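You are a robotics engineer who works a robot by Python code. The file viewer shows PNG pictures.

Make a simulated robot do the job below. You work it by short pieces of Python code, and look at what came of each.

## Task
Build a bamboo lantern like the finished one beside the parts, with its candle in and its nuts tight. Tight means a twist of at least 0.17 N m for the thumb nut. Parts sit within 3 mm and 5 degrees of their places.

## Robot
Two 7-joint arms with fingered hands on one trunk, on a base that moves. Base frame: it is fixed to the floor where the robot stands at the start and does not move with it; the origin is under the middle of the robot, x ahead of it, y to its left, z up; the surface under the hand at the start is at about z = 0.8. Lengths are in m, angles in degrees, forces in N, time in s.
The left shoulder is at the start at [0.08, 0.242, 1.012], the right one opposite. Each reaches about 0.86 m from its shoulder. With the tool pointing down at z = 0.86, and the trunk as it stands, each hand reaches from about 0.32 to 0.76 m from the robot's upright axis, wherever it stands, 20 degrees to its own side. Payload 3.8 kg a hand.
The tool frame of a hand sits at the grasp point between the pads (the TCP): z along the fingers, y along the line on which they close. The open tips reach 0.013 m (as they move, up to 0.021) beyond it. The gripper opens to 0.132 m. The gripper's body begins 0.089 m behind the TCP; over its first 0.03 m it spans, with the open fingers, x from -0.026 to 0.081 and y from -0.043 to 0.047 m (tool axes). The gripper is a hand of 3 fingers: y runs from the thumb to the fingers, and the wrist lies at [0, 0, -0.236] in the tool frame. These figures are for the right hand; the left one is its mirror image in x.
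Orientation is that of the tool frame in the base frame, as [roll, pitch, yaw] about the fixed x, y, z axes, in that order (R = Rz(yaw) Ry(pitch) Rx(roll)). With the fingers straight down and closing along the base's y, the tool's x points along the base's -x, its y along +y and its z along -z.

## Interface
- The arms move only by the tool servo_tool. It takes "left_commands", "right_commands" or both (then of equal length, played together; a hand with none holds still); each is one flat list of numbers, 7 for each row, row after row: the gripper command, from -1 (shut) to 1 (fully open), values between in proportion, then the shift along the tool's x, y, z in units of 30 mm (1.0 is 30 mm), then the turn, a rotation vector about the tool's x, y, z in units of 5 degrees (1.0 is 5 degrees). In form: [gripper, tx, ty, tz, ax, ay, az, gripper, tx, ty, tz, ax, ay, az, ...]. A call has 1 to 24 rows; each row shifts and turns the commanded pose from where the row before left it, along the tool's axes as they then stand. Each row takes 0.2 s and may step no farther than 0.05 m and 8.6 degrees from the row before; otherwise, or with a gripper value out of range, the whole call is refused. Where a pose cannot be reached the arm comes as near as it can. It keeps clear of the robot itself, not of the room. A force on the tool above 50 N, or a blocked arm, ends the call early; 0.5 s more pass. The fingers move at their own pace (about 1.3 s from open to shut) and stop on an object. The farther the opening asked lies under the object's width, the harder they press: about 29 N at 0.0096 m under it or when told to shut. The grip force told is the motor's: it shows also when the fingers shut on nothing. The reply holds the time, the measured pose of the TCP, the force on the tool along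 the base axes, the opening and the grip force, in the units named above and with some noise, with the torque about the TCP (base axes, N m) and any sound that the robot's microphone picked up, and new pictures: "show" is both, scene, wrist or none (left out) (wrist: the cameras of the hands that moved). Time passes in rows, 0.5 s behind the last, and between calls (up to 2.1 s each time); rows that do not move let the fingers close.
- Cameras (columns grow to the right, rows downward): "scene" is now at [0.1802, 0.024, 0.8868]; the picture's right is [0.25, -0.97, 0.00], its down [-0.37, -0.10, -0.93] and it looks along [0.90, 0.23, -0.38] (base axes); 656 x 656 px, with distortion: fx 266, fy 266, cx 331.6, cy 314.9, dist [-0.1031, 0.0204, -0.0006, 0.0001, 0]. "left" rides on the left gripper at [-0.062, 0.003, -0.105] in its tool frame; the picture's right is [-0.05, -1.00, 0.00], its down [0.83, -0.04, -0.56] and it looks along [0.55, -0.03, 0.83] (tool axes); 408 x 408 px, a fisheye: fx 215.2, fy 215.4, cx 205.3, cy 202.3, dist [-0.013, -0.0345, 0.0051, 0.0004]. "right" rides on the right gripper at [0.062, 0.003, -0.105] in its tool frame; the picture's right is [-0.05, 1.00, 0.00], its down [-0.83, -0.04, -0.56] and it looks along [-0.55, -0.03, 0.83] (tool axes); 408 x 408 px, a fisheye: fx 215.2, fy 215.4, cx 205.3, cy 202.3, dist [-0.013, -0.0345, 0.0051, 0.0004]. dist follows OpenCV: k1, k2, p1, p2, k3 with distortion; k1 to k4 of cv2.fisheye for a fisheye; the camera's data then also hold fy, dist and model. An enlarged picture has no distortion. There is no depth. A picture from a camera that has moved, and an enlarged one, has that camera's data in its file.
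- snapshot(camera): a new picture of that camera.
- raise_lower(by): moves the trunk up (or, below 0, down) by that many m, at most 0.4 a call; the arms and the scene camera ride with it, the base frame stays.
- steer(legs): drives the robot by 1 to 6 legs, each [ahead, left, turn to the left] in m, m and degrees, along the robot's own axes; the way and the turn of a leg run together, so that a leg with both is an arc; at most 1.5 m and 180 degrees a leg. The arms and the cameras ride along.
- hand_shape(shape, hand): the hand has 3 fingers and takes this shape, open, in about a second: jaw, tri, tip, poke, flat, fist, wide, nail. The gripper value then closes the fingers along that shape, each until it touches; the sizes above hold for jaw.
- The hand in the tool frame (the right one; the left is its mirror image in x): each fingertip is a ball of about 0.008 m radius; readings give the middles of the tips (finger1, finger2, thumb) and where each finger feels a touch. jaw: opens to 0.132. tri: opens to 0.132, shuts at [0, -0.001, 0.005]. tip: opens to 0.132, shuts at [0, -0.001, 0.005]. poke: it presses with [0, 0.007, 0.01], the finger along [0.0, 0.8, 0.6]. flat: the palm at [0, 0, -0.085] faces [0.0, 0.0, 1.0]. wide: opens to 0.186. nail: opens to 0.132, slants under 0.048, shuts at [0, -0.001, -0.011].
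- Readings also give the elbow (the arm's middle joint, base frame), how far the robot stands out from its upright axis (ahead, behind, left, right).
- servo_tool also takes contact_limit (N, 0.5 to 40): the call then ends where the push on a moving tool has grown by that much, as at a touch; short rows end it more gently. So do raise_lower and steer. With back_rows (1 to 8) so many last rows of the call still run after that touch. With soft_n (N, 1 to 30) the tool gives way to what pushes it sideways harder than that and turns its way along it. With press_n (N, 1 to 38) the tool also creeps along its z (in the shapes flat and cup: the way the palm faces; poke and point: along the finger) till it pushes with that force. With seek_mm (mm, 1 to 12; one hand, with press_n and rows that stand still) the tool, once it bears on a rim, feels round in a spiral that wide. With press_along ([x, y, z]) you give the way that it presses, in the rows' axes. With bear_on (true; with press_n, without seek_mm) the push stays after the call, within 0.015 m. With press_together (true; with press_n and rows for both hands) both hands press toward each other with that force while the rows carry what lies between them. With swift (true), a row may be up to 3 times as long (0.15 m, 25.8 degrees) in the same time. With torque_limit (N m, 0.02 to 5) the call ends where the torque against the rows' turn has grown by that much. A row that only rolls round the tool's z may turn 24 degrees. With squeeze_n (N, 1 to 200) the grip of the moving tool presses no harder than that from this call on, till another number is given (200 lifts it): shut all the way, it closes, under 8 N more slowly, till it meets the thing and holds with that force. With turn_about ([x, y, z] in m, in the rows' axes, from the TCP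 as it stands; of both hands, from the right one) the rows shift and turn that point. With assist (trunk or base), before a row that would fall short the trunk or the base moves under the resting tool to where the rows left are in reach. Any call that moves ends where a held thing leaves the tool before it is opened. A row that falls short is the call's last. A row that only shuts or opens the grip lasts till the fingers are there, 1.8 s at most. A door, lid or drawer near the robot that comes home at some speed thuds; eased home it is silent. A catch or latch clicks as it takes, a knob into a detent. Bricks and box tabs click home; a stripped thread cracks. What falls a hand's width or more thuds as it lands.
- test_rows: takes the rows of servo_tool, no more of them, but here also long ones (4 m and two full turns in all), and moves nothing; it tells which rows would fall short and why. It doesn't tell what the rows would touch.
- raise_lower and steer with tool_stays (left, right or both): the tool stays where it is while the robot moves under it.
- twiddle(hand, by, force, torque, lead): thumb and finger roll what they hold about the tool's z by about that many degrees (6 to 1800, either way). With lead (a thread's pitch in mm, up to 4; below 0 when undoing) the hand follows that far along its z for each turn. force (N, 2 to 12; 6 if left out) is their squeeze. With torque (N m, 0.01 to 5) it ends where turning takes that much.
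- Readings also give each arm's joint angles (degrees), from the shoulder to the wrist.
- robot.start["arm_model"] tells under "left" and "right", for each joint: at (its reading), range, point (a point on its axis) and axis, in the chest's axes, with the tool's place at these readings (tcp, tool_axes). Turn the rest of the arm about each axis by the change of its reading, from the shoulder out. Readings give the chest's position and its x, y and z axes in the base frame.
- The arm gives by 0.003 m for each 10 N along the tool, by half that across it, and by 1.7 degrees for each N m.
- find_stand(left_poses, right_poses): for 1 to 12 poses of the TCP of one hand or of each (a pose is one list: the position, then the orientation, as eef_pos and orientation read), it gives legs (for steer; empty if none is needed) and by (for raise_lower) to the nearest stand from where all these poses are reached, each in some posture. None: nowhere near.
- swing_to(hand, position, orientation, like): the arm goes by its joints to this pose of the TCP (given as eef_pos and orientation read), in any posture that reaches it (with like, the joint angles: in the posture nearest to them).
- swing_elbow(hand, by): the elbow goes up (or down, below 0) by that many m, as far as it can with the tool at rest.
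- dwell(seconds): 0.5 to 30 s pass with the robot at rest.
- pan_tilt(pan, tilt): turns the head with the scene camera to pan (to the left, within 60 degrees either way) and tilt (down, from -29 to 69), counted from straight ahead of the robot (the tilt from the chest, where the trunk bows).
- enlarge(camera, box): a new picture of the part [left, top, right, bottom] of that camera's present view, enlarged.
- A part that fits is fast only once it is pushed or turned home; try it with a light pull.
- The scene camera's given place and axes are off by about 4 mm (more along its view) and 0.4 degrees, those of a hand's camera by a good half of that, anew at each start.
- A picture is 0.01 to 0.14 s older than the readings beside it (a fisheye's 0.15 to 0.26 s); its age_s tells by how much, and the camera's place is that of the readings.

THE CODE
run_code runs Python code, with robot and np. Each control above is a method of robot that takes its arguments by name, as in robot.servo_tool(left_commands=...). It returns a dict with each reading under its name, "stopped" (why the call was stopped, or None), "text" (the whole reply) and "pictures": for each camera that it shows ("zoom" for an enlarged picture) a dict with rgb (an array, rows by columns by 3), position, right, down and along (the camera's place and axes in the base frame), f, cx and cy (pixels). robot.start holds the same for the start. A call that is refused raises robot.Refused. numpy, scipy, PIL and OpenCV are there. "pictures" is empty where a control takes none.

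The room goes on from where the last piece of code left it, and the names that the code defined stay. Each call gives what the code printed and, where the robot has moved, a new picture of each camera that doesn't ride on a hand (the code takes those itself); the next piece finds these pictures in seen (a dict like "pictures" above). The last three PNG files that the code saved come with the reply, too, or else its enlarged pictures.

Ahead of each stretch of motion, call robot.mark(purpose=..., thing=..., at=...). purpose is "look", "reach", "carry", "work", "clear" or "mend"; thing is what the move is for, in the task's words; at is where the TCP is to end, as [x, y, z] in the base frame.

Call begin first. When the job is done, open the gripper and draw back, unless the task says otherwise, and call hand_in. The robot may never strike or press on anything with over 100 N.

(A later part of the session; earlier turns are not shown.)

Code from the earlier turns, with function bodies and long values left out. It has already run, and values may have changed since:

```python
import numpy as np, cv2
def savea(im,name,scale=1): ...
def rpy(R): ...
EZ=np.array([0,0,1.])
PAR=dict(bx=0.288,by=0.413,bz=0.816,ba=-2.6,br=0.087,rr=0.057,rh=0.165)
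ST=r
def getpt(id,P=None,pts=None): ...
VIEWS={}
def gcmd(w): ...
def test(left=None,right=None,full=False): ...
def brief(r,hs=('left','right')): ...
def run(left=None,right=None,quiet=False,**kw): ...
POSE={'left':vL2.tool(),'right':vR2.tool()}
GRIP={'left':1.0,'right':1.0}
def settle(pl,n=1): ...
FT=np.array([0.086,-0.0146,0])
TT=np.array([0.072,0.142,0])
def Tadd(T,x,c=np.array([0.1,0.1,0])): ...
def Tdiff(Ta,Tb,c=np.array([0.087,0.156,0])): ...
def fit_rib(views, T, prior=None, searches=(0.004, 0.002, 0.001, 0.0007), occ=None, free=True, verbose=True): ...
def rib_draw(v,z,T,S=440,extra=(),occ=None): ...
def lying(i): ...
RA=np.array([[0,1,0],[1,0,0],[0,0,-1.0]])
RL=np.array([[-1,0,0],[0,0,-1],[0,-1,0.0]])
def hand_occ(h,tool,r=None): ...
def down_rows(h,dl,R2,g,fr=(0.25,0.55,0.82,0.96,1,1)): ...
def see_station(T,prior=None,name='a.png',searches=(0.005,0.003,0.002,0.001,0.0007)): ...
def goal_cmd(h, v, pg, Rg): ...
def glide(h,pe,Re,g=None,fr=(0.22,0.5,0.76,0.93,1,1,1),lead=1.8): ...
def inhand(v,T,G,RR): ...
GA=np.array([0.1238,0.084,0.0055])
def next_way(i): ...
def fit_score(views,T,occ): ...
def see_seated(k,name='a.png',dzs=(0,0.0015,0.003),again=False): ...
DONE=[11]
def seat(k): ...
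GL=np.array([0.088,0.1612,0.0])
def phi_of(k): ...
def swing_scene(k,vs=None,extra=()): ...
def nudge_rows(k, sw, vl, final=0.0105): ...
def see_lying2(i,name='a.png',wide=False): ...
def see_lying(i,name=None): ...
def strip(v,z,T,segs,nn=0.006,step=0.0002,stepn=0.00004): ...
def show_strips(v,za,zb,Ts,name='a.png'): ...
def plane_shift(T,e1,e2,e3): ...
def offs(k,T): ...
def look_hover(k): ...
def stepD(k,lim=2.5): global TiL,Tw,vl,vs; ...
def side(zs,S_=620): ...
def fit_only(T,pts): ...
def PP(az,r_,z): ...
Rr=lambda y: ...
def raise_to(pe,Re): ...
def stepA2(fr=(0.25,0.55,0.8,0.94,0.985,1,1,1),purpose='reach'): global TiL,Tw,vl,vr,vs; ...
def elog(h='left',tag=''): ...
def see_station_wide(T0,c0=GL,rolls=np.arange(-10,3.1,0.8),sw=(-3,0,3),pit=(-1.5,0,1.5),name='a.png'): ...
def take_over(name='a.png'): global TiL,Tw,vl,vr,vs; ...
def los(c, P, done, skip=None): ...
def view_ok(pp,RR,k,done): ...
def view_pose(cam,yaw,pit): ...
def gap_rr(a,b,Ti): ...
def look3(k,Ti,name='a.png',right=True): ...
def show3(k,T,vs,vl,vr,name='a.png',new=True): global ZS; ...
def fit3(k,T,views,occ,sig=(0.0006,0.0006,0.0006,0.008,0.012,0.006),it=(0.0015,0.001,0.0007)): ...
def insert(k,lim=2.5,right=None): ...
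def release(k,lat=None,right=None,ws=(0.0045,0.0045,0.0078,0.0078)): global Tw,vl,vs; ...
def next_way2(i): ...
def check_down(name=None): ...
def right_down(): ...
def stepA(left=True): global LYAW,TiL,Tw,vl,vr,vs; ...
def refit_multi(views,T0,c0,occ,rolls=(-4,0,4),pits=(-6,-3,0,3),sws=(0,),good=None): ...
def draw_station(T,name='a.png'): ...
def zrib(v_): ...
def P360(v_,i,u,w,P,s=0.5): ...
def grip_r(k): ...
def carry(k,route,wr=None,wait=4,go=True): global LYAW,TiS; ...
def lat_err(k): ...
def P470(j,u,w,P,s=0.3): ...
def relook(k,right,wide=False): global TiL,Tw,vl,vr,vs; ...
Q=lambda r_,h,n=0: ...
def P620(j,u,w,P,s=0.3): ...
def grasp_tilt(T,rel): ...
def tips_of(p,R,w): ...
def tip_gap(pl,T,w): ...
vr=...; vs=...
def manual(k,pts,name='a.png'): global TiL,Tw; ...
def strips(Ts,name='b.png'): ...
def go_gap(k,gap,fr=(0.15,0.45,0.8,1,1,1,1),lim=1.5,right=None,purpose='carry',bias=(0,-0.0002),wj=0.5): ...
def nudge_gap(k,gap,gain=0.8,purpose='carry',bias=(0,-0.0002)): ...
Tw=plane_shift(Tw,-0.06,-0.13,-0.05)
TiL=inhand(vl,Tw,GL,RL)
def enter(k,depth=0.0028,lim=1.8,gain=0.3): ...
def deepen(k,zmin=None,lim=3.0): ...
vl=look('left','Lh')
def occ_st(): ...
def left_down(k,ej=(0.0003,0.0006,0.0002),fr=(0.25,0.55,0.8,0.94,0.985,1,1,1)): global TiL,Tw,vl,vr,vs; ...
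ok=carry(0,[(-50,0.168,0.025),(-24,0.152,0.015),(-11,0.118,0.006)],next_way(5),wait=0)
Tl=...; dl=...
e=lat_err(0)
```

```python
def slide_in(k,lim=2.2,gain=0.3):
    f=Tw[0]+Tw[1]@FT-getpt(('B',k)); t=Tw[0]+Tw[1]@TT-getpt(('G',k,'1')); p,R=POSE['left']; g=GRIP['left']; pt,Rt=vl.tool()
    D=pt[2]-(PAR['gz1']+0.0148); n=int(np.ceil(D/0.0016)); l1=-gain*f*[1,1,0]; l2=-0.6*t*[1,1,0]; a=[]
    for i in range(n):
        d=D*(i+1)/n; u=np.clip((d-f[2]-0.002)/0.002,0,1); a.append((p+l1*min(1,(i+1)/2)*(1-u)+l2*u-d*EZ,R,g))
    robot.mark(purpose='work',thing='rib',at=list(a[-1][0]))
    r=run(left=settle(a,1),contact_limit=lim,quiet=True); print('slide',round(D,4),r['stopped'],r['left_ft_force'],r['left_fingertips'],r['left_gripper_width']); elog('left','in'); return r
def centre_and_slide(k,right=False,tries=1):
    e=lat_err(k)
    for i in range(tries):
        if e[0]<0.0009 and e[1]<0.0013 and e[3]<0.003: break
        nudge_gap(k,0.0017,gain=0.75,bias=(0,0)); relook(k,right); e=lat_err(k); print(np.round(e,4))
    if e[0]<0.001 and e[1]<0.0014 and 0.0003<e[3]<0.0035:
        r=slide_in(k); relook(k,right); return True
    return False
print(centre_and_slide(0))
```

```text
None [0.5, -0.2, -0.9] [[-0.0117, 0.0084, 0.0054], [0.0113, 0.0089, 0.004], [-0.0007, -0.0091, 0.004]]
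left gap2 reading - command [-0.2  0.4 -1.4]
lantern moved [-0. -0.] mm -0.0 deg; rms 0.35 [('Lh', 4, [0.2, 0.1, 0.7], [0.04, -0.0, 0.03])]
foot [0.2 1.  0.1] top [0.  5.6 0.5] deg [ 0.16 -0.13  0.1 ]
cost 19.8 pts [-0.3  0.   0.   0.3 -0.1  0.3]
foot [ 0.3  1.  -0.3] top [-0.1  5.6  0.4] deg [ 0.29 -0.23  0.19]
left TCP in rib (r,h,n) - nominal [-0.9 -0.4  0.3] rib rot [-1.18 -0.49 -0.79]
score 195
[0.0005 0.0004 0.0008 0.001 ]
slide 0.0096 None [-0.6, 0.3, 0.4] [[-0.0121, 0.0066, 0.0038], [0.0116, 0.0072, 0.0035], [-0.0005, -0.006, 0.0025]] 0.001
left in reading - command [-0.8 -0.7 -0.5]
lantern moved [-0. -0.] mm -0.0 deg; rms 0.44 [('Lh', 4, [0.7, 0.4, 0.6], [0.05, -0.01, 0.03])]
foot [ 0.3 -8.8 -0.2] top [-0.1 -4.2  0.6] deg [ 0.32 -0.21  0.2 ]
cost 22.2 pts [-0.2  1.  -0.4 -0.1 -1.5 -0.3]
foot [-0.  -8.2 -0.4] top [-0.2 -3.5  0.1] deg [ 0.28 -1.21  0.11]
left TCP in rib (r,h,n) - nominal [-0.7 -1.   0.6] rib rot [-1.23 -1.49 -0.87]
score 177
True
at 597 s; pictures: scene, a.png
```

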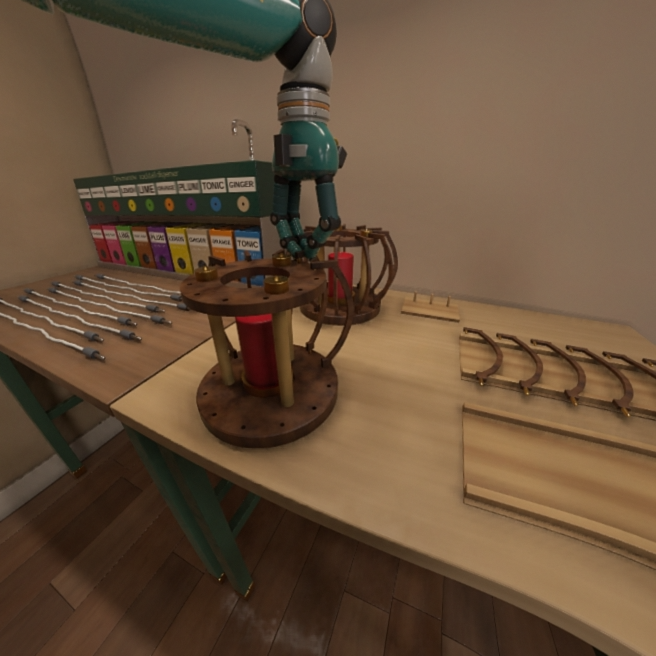

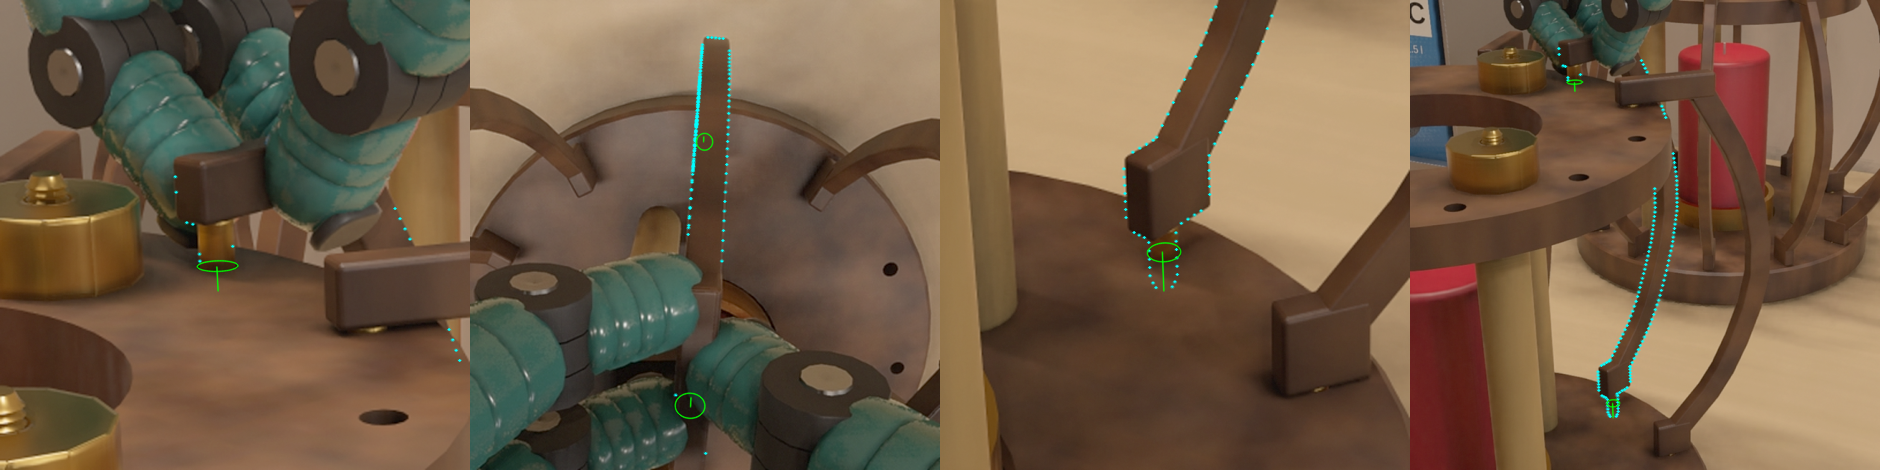

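```python
def release(k,lat=None,ws=(0.0045,0.0045,0.0078,0.0078)):
    global Tw,vs,vl
    p,R=POSE['left']; pt,Rt=vl.tool(); S=seat(k)
    if lat is None: lat=-((pt+Rt@np.array([0,-0.0005,0.004])-S[0])@S[1][:,2])
    lat=float(np.clip(0.7*lat,-0.001,0.001)); q=p+lat*S[1][:,2]; g=gcmd(0.013 if k in (0,4,8) else 0.016)
    a=[(q,R,gcmd(w)) for w in ws]+[(q+d*EZ,R,g) for d in (0.0005,0.003,0.009,0.013,0.014,0.014)]
    robot.mark(purpose='clear',thing='rib',at=list(a[-1][0]))
    r=run(left=a,quiet=True); print('lat',round(lat*1000,1),r['stopped'],r['left_ft_force'],r.get('sound'))
    Tw,vs,vl=see_seated(k,dzs=(-0.0005,0.001,0.0025,0.004))
    if k not in DONE: DONE.append(k)
    return Tdiff(seat(k),Tw)
d=release(0)
```

```text
lat -1.0 None [0.5, 0.3, 0.2] None
lantern moved [-0.04  0.02] mm 0.01 deg; rms 0.19 [('Sh', 13, [0.0, -0.0, -0.1], [0.01, -0.02, -0.0])]
rib fit [('scene', 155, 141, 0.1, 13, [-0.0, -0.0, -0.1], [0.01, -0.02, -0.0]), ('left', 180, 120, 0.21, 5, [0.8, 1.2, -0.9], [0.02, -0.03, 0.02])] sd foot,top [[0.23, 0.14, 0.15], [0.17, 0.14, 0.15]]
off seat: top pin (r,h,n) [ 0.2 -0.  -0.2] foot [ 0.1 -0.  -0.3] deg [ 0.4 -3.9 -0. ]
at 600 s; pictures: scene, a.png
```

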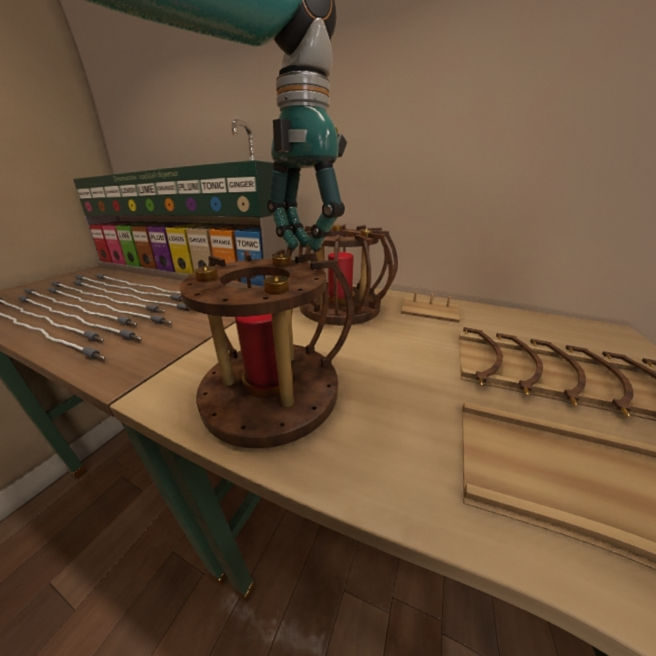

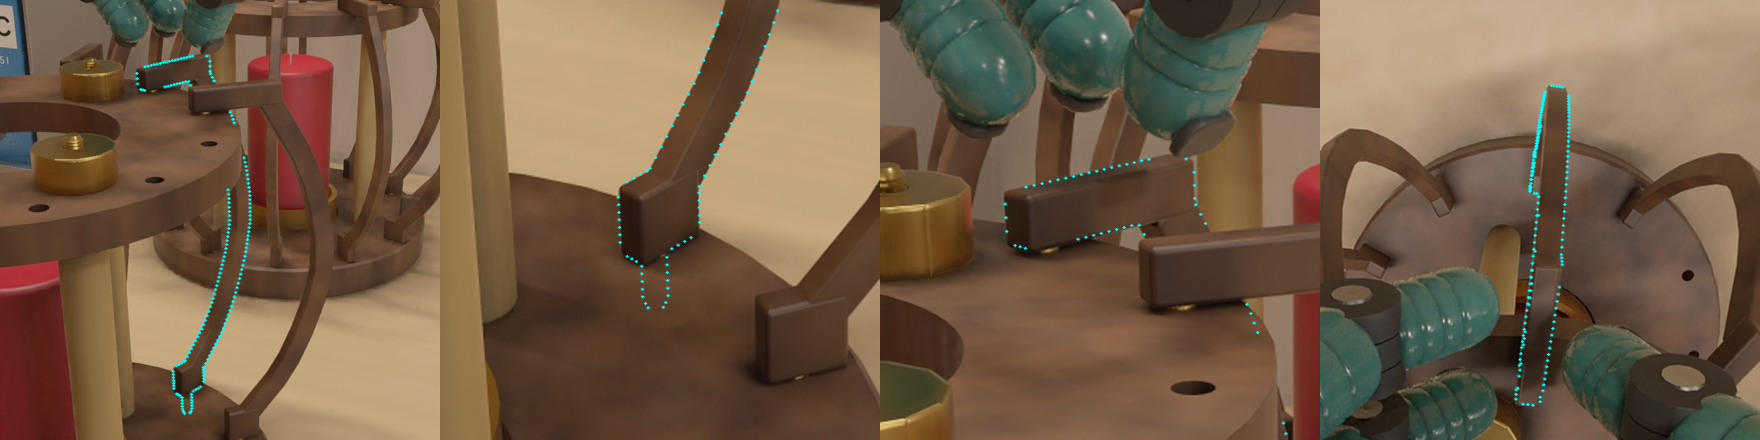

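```python
strips([Tw]); T=swing_scene(0); print(ST['left_fingertips'])
```

```text
camera in rib [148.7 286.   -8.1]
0 scene swing [ 0.3 -4.  -0.1] [-0.2  0.1  1.1] [51, 55, 67, 89, 85, 63, 58, 54, 49, 48, 50, 42, 41]
[[-0.0122, 0.0142, 0.0055], [0.012, 0.0141, 0.0061], [-0.0011, -0.0148, 0.0043]]
at 600 s; pictures: b.png
```

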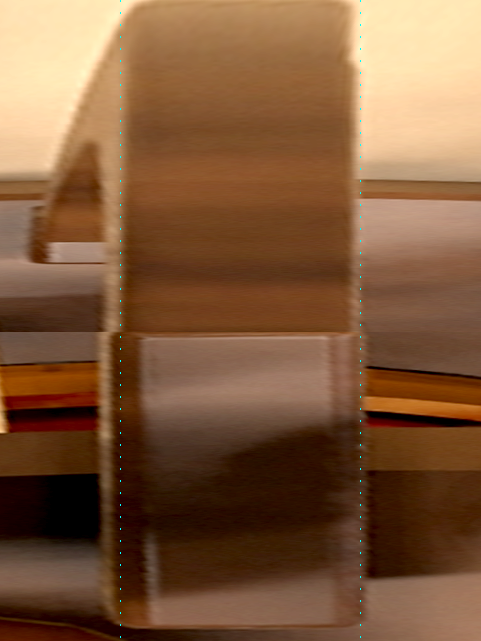

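```python
a=nudge_rows(0,-4.0,vl); print(len(a),tip_gap(a,Tw,0.012))
robot.mark(purpose='mend',thing='rib',at=list(a[-1][0]))
r=run(left=a,contact_limit=4,quiet=True); print(r['stopped'])
Tw,vs,vl=see_seated(0,dzs=(-0.0005,0.001)); T=swing_scene(0,vs)
```

```text
16 [np.float64(9.1), np.float64(6.7), np.float64(1.7), np.float64(0.5), np.float64(0.7), np.float64(2.6), np.float64(1.2), np.float64(-0.1), np.float64(-0.8), np.float64(-0.8), np.float64(-0.8), np.float64(2.1), np.float64(4.8), np.float64(10.3), np.float64(12.5), np.float64(12.5)]
None
lantern moved [ 0.06 -0.05] mm 0.0 deg; rms 0.18 [('Sh', 13, [-0.0, 0.0, -0.1], [0.01, -0.02, 0.0])]
rib fit [('scene', 153, 132, 0.12, 13, [-0.1, 0.0, -0.1], [0.01, -0.02, -0.01]), ('left', 220, 161, 0.2, 4, [-0.4, 1.1, -1.0], [0.04, -0.01, 0.03])] sd foot,top [[0.28, 0.13, 0.25], [0.19, 0.14, 0.14]]
off seat: top pin (r,h,n) [ 0.2  0.1 -0.1] foot [0.3 0.1 0.5] deg [-0.3  0.9  0. ]
0 scene swing [-0.3  0.5 -0. ] [-0.2  0.1 -0. ] [41, 48, 51, 53, 56, 67, 86, 67, 49, 43, 41, 44, 45]
at 604 s; pictures: scene, a.png
```

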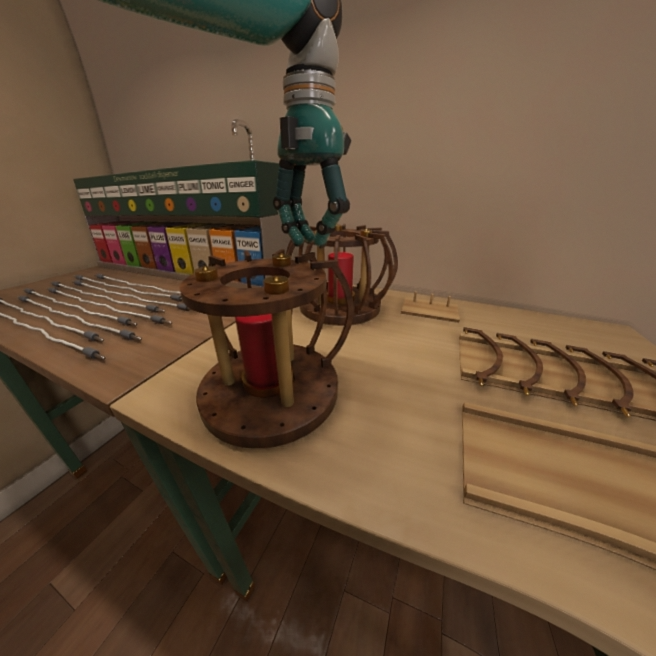

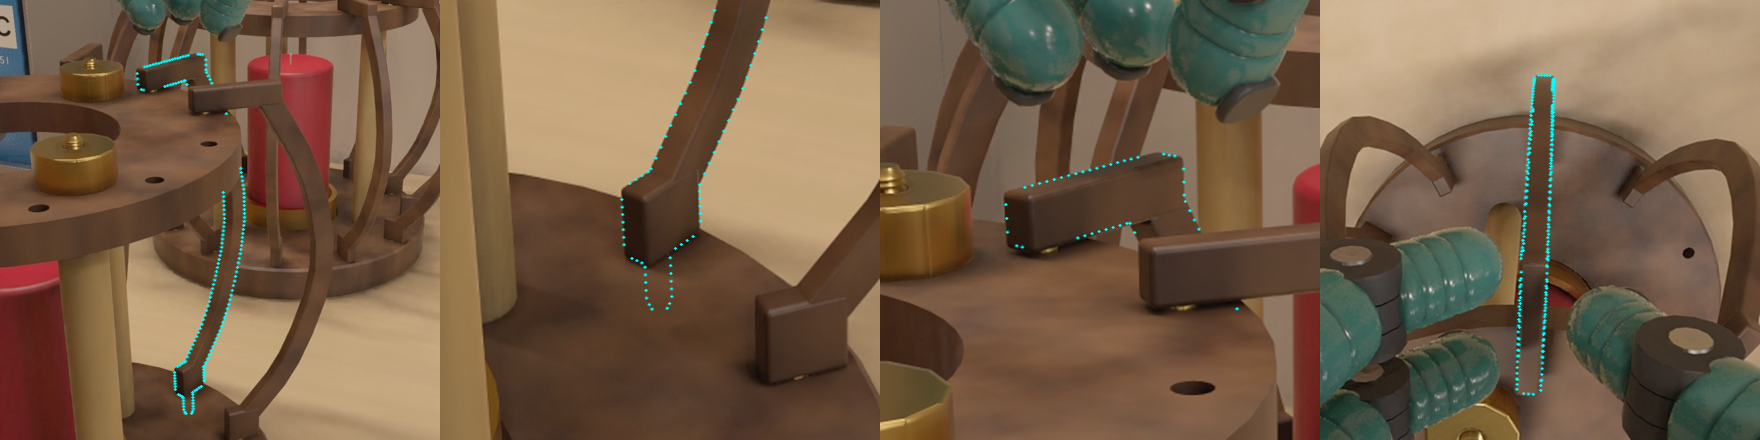

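```python
ok=check_down() and stepA(); print(ok)
if ok: print('score',fit_score([vs,vl,vr],Tw,occ_st()))
```

```text
right TCP in rib (r,h,n) - nominal [ 0.8  0.3 -0.6] rib rot [0.14 0.06 0.11]
rows 21 | every row is in reach
right 0.0062 9.5 [[0.0105, 0.0036, 0.0055], [-0.0102, 0.0054, 0.0045], [0.0012, -0.0035, 0.0038]]
q [5.6, 42.2, -20.2, 124.4, -140.8, 10.6, -90.7] [112.8, 19.2, -73.1, 69.5, -77.0, 94.9, -64.0] 0.0055 4.2
left station hover reading - command [ 1.2  1.1 -0.1]
rib fit [('scene', 204, 196, 0.13, 11, [0.0, -0.1, -0.1], [0.02, -0.01, 0.0]), ('left', 113, 106, 0.08, 1, [-0.0, 0.1, 0.1], [-0.04, 0.01, -0.01]), ('right', 269, 176, 0.16, 3, [0.1, 1.6, 0.6], [0.01, -0.04, -0.04])] sd foot,top [[0.16, 0.13, 0.14], [0.2, 0.12, 0.17]]
right TCP in rib (r,h,n) - nominal [-0.7 -0.7 -0.5] rib rot [0.82 0.86 0.37]
True
score 442.6617229837278
at 610 s; pictures: scene, a.png
```

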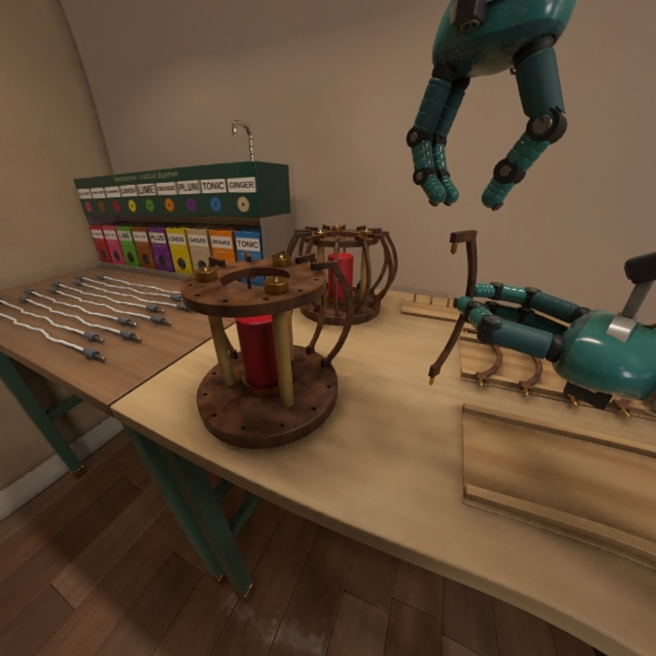

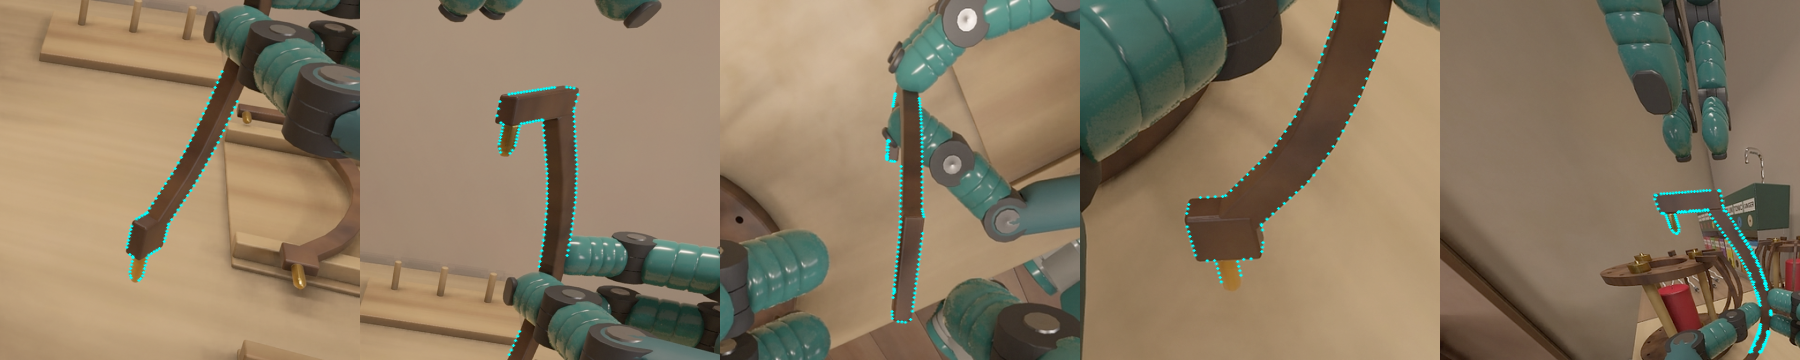

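```python
def grip_r(k): return 0.0885 if k in (0,4,8) else 0.0868
ok=left_down(4); print(ok)
if ok: ok=take_over(); print(ok)
if ok: carry(4,[(-100,0.165,0.022),(-140,0.150,0.015),(180,0.148,0.012),(145,0.130,0.008),(117,0.108,0.004)],next_way(6),wait=0,go=False)
```

```text
rows 8 | every row is in reach
left grasp reading - command [-0.8 -0.2 -0.1]
rib fit [('scene', 202, 184, 0.14, 11, [-0.1, 0.0, -0.0], [0.0, -0.01, -0.02]), ('left', 151, 148, 0.04, 0, [0.4, -0.0, -0.4], [0.01, -0.0, 0.01]), ('right', 236, 152, 0.2, 3, [0.4, 1.2, 0.6], [0.05, -0.01, -0.02])] sd foot,top [[0.19, 0.13, 0.16], [0.25, 0.13, 0.19]]
left TCP in rib (r,h,n) - nominal [-0.6 -1.5  2.6] rib rot [-1.33  1.5  -0.77]
off target [-1.1 -2.1  2.3] score 414
False
at 613 s; pictures: scene, a.png
```

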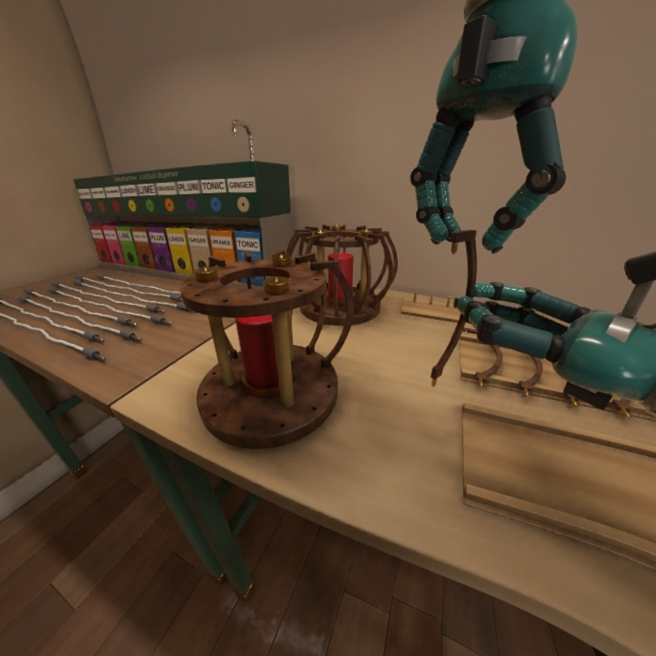

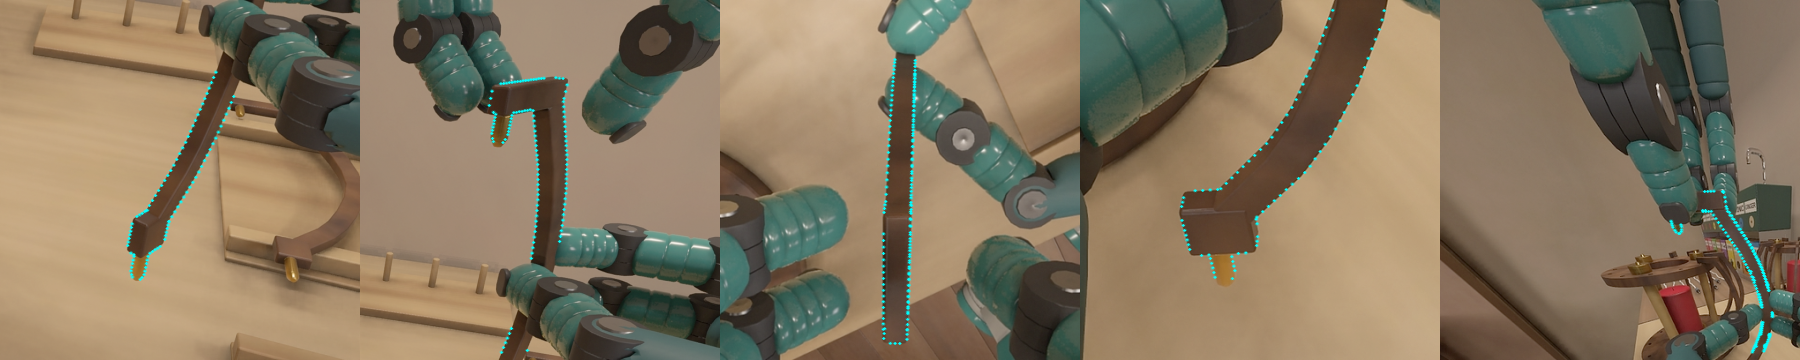

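```python
ok=left_down(4,fr=(0.5,0.9,1,1,1)); print(ok)
if ok: ok=take_over(); print(ok)
R4=[(-100,0.165,0.022),(-140,0.150,0.015),(180,0.148,0.012),(145,0.130,0.008),(117,0.108,0.004)]
if ok: carry(4,R4,next_way(6),wait=0,go=False)
```

```text
rows 5 | every row is in reach
left grasp reading - command [-0.2  1.9 -0.4]
rib fit [('scene', 203, 163, 0.13, 11, [0.1, 0.1, 0.0], [-0.02, -0.0, -0.0]), ('left', 157, 155, 0.06, 1, [0.2, -0.1, -0.3], [0.07, 0.02, 0.02]), ('right', 200, 157, 0.18, 3, [0.2, 0.6, 0.7], [0.08, -0.01, -0.05])] sd foot,top [[0.17, 0.12, 0.15], [0.22, 0.12, 0.18]]
left TCP in rib (r,h,n) - nominal [0.4 0.9 1.1] rib rot [-0.81 -0.98 -0.  ]
off target [-0.1  0.3  0.8] score 407
True
left 0.0024 12.3 [[-0.0117, 0.0023, 0.0042], [0.0107, 0.002, 0.0051], [0.0, -0.0037, 0.0035]] [1.1, -0.1, 0.7] [0.9, 0.3, 0.2]
[[159.9, -1.8, 0.0, 1.0], [162.3, -2.6, 0.0, -1.0], [189.4, -2.6, 0.0, 0.0]]
rib fit [('scene', 168, 157, 0.13, 11, [-0.1, -0.0, -0.0], [0.0, -0.02, -0.01]), ('left', 134, 131, 0.09, 2, [0.4, 0.1, 0.0], [0.07, 0.03, 0.04]), ('right', 216, 112, 0.28, 2, [-0.2, 1.7, 0.4], [0.03, -0.05, -0.07])] sd foot,top [[0.17, 0.17, 0.15], [0.2, 0.17, 0.17]]
left TCP in rib (r,h,n) - nominal [ 1.3  1.  -0.8] rib rot [-2.52  1.04  0.32]
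[[-0.0125, 0.0077, 0.0055], [0.0119, 0.0068, 0.0049], [0.0001, -0.0092, 0.0031]] [[-0.0123, 0.0021, 0.0052], [0.0117, 0.0015, 0.0055], [-0.0001, -0.0037, 0.0049]] 0.0023 11.6
True
bow 0.0
26 [62, 62, 59, 56, 52, 50, 48, 45, 35, 29, 27, 30, 38, 39, 38, 33, 29, 22, 14, 8, 6, 6, 6, 6, 6, 6] [9, 21, 31, 46, 65, 94] 9
rows 26 | every row is in reach
at 618 s; pictures: scene, a.png
```

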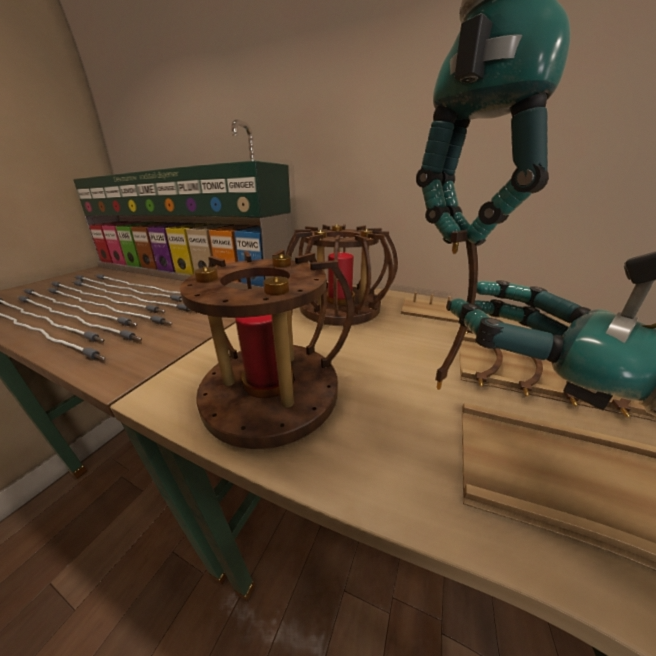

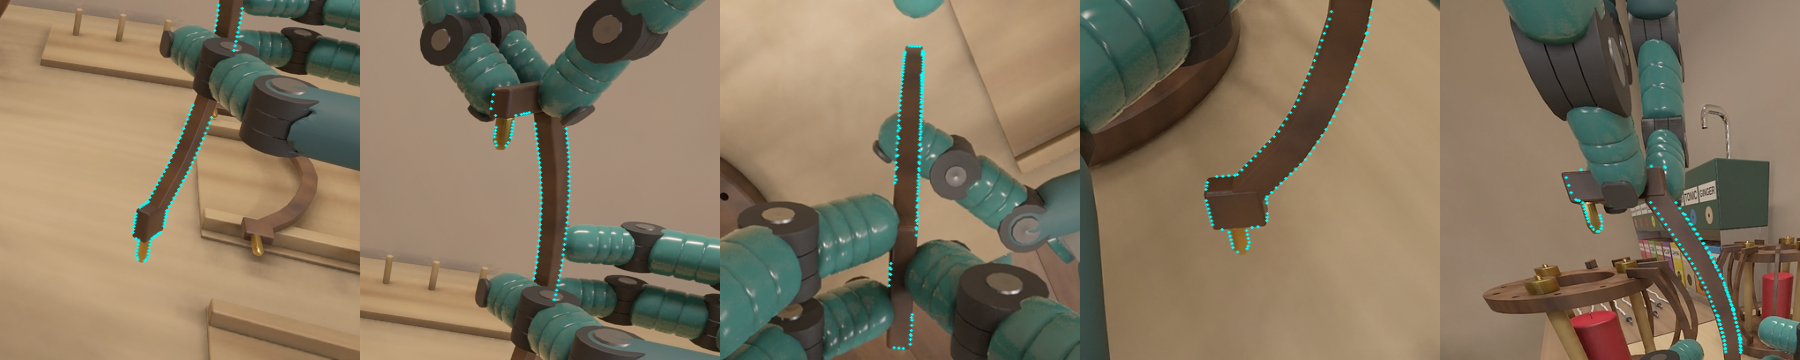

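```python
ok=carry(4,R4,next_way(6),wait=0); print(ok)
if ok: Tl,dl=see_lying2(6,'b.png'); print(dl,ST['right_joint angles']); relook(4,False); print(np.round(lat_err(4),4))
```

```text
bow 0.0
26 [62, 62, 59, 56, 52, 50, 48, 45, 35, 29, 27, 30, 38, 39, 38, 33, 29, 22, 14, 8, 6, 6, 6, 6, 6, 6] [9, 21, 31, 46, 65, 94] 9
rows 26 | every row is in reach
None q [101.9, 62.0, -85.0, 93.8, -74.4, 85.1, 46.7] [[-0.0125, 0.0077, 0.0055], [0.0119, 0.0068, 0.0049], [0.0001, -0.0092, 0.0031]] 0.0023 11.6
left hover reading - command [-0.8  0.2  0.2]
True
[(125, 0, 0, 1.5), (118, -1.5, 0, 1.5), (96, 0, 0, 0.0), (88, -1.5, 0, 0.0), (87, 1.5, 0, 1.5)]
rib fit [('right', 265, 119, 0.33, 0, [0.0, 0.0, 0.0], [0.0, 0.0, 0.0])] sd foot,top [[0.1, 0.11, 0.25], [0.07, 0.1, 0.23]]
vs nominal [ 1.  -0.4 -1.5] [ 0.27 -0.02 -0.43] score 166.0699675233982
[ 0.0008 -0.0011 -0.0226] [61.3, 36.0, -30.3, 65.5, -127.2, 100.3, -46.8]
lantern moved [-0. -0.] mm 0.0 deg; rms 0.29 [('Lh', 3, [0.5, 0.1, 0.6], [0.0, -0.01, 0.0])]
foot [-0.8  6.  -1.5] top [-0.2 10.7 -1. ] deg [ 0.17  0.12 -0.2 ]
cost 21.2 pts [-1.  -1.5  0.1 -0.9 -0.2  0.8]
foot [-0.6  5.1 -0.2] top [-0.7  9.7 -0.9] deg [-0.24 -0.05  0.07]
left TCP in rib (r,h,n) - nominal [ 1.9  1.9 -0.8] rib rot [-2.93  0.88  0.6 ]
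score 215
[0.0006 0.0011 0.0007 0.0051]
at 624 s; pictures: scene, b.png, a.png
```

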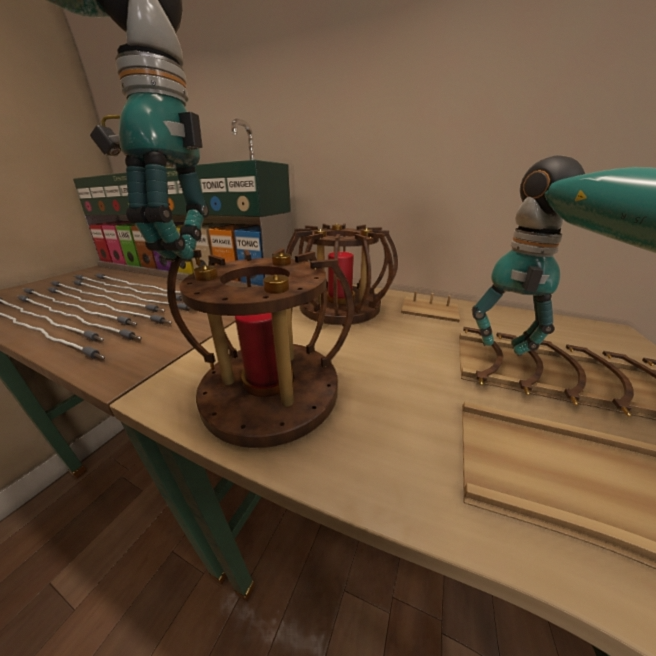

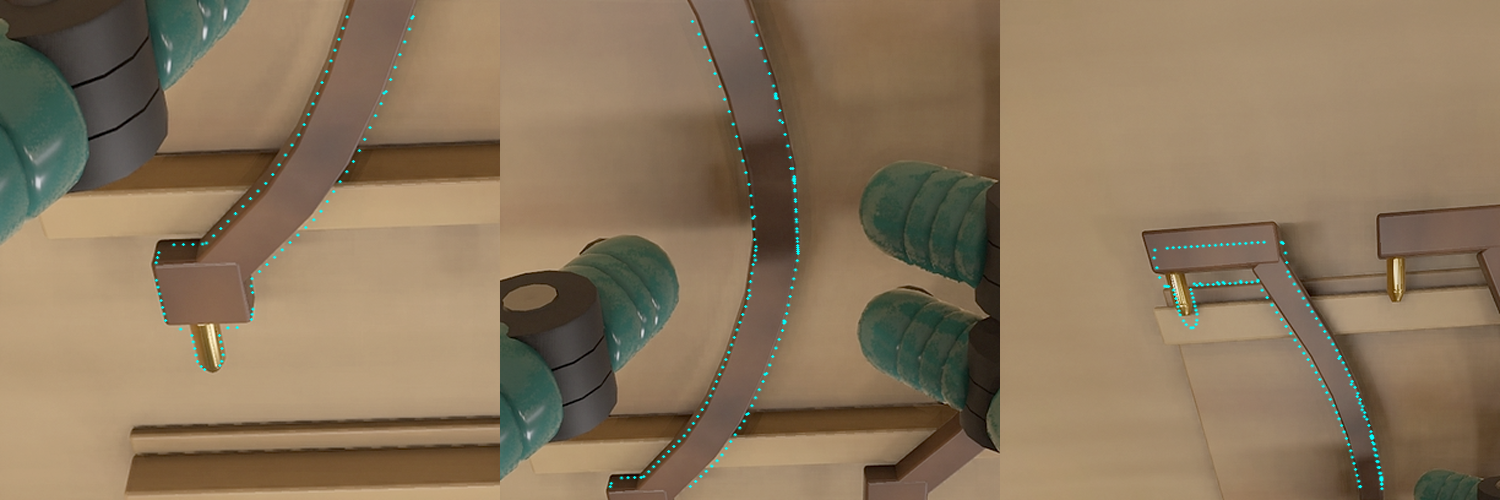

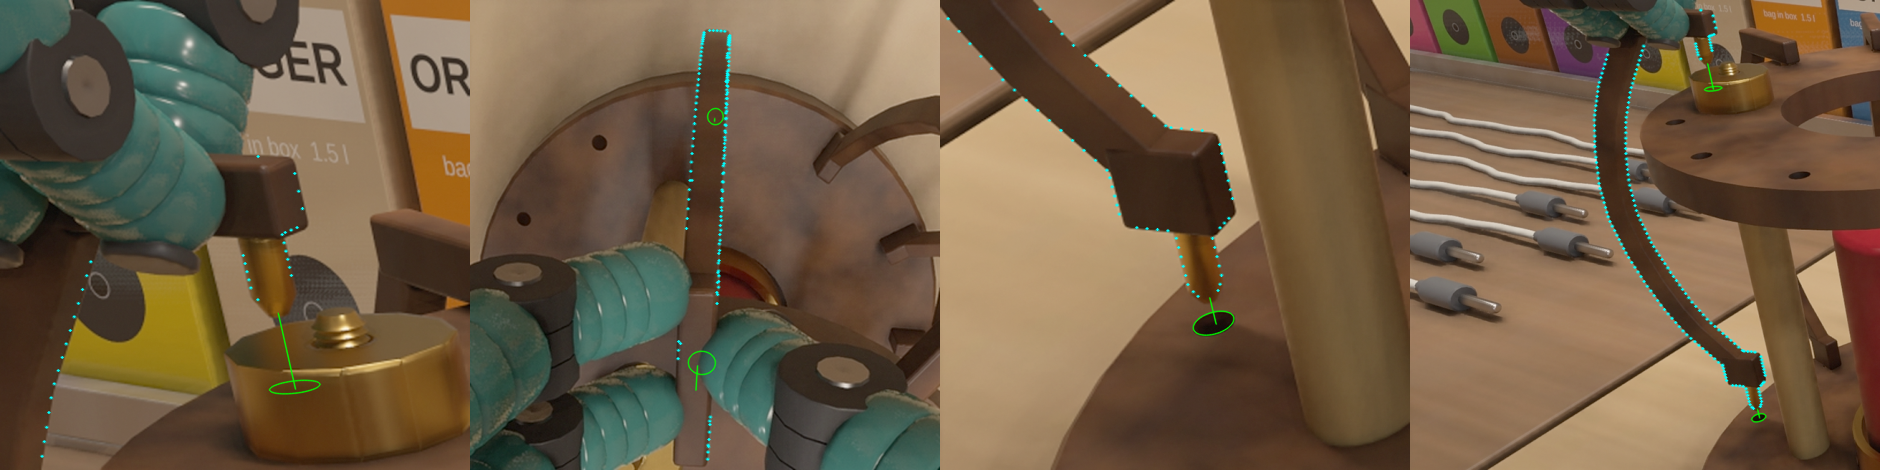

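```python
v=VIEWS['RL']; zs=zrib(v); occ=hand_occ('right',v.tool())
P500=lambda i,u,w,P,s=0.3: (v,zs[i],(u*620/500,w*620/500),P,(s,s))
pts=[P500(0,212,371,FT),P500(2,188,314,TT),P500(2,143,231,(0.0678,0.1604,0.003)),P500(2,276,222,(0.1028,0.1604,0.003)),P500(0,163,323,(0.0806,-0.0002,0.003)),P500(0,251,323,(0.095,-0.0002,0.003))]
T=fit_only(Tl,pts); print(Tdiff(lying(6),T,GA)[:3]*1000,np.degrees(Tdiff(lying(6),T)[3:]))
T=fit_rib([v],T,prior=(None,T,[0.002,0.002,0.002,0.01,0.01,0.02]),occ=occ,free=False,searches=(0.001,0.0007,0.0007)); print(Tdiff(lying(6),T,GA)[:3]*1000,np.degrees(Tdiff(lying(6),T)[3:]),fit_score([v],T,occ))
savea(np.hstack([rib_draw(v,z,T,500,occ=occ) for z in zs]),'b.png',1); print((T[0]+T[1]@GA)-v.tool()[0], np.array(ST['right_eef_pos'])-POSE['right'][0], ST['right_orientation'],rpy(POSE['right'][1]))
```

```text
[-0.4 -1.6 -1.3 -0.2  1.2  0.2 -0.1 -0.2  1.3  1.5 -0.8  0.4]
[1.27   3.3733 0.5512] [-0.268  -0.4706 -0.1566]
rib fit [('right', 291, 167, 0.24, 0, [0.0, 0.0, 0.0], [0.0, 0.0, 0.0])] sd foot,top [[0.1, 0.1, 0.25], [0.09, 0.09, 0.29]]
[1.1358 3.3666 0.9396] [ 0.1991 -0.438  -0.0477] 211.21140231087716
[ 0.0045 -0.0009 -0.0202] [-0.0006  0.0001 -0.0006] [-179.8, -0.2, 5.9] [-179.8611   -0.1083    5.9465]
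at 624 s; pictures: b.png
```

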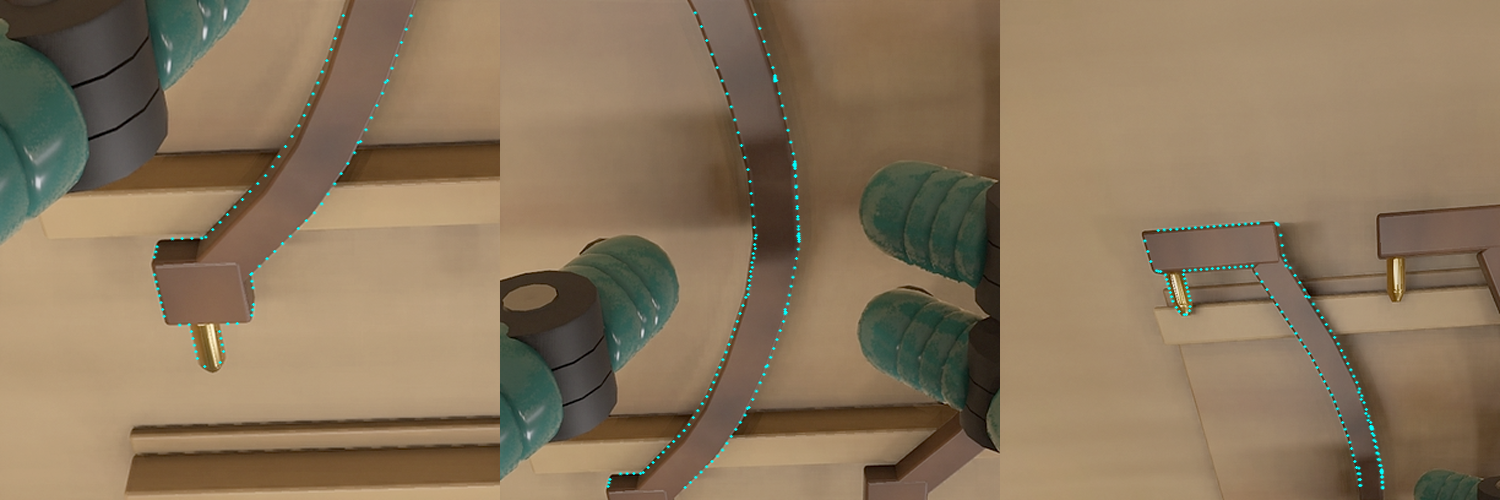

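```python
_lying0=lying
def lying(i):
    T_=_lying0(i); return (T_[0]+T_[1]@np.array([0.0014,0.0034,0.0005]),T_[1]) if i>=6 else T_
Tl=Tadd(T,0.5*np.r_[0,0,Tdiff(T,lying(6),GA)[2],Tdiff(T,lying(6),GA)[3:5],0],c=GA); dl=(Tl[0]+Tl[1]@GA)-v.tool()[0]; print(dl)
go_gap(4,0.0018,fr=(0.2,0.55,0.85,1,1,1),right=down_rows('right',dl,Tl[1]@RA,GRIP['right']),bias=(0,0),wj=0.3,lim=2.0); relook(4,False); e=lat_err(4); print(np.round(e,4))
```

```text
[ 0.0045 -0.0009 -0.0204]
None [-0.7, -0.1, 0.3] [[-0.0125, 0.0077, 0.0055], [0.0119, 0.0068, 0.0049], [0.0001, -0.0092, 0.0031]] 0.0023 12.0
left gap reading - command [-0.8 -0.5 -0.4]
lantern moved [-0. -0.] mm 0.0 deg; rms 0.47 [('Lh', 3, [0.6, 0.9, 0.4], [0.03, -0.0, -0.0])]
foot [0.2 1.6 0.2] top [ 0.   6.2 -0.5] deg [-0.26 -0.04  0.08]
cost 15.0 pts [-0.2 -0.  -0.  -0.2  0.1  0.3]
foot [0.4 1.5 0.4] top [-0.   6.1 -0.5] deg [-0.34  0.02  0.18]
left TCP in rib (r,h,n) - nominal [ 2.   1.9 -0.8] rib rot [-3.01  0.95  0.7 ]
score 211
[0.0006 0.0005 0.001  0.0015]
at 625 s; pictures: scene, a.png
```

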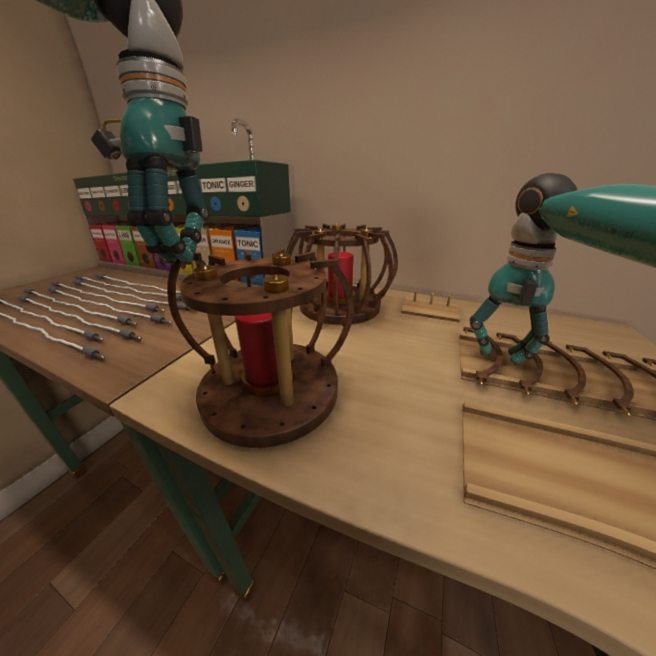

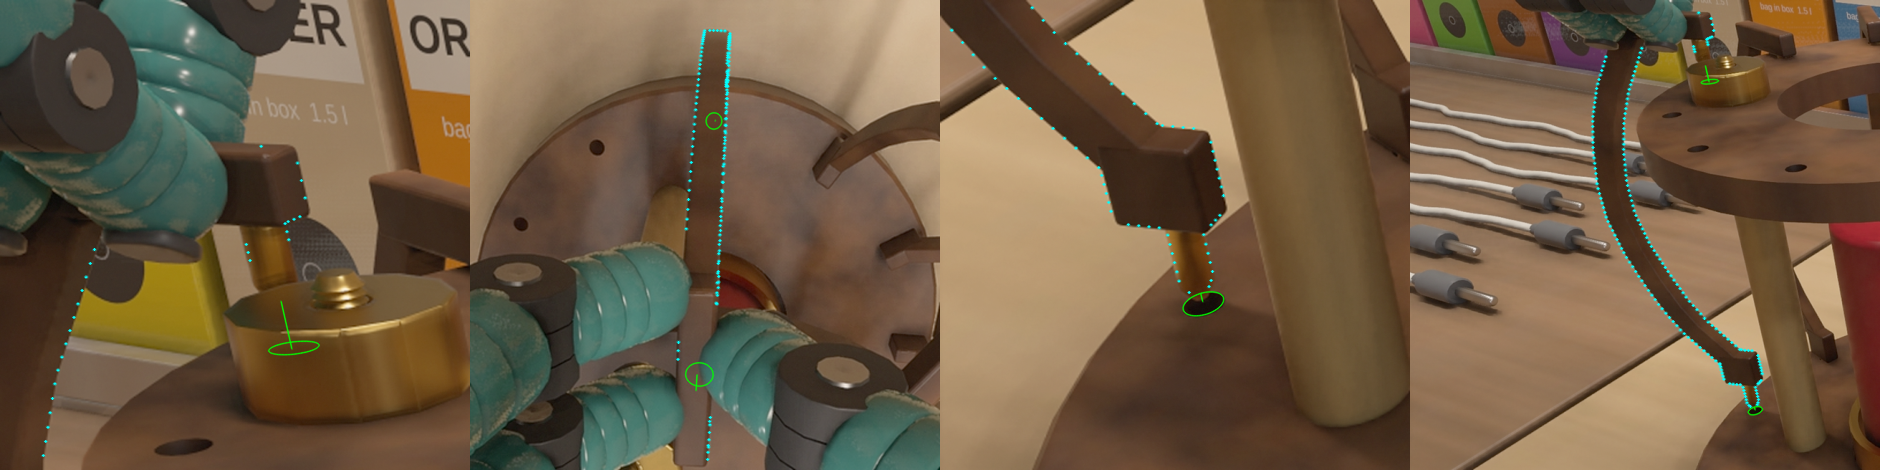

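```python
print(centre_and_slide(4))
```

```text
slide 0.0125 None [-1.5, -0.6, 0.6] [[-0.0119, 0.0074, 0.004], [0.012, 0.0073, 0.0048], [-0.0005, -0.0089, 0.0035]] 0.0012
left in reading - command [-0.3  1.1 -0.1]
lantern moved [-0. -0.] mm 0.0 deg; rms 0.41 [('Lh', 2, [0.8, 0.3, 0.5], [-0.0, -0.02, 0.0])]
foot [  0.1 -11.3   1.9] top [-0.2 -6.7  1.1] deg [-0.27 -0.03  0.14]
cost 18.4 pts [-0.2  0.4 -0.   0.5 -1.6 -0.1]
foot [ -0.2 -11.1   1.1] top [-0.3 -6.5  0.7] deg [-0.02 -1.1   0.09]
left TCP in rib (r,h,n) - nominal [ 2.1  1.7 -0.8] rib rot [-2.75 -0.11  0.67]
score 161
True
at 627 s; pictures: scene, a.png
```

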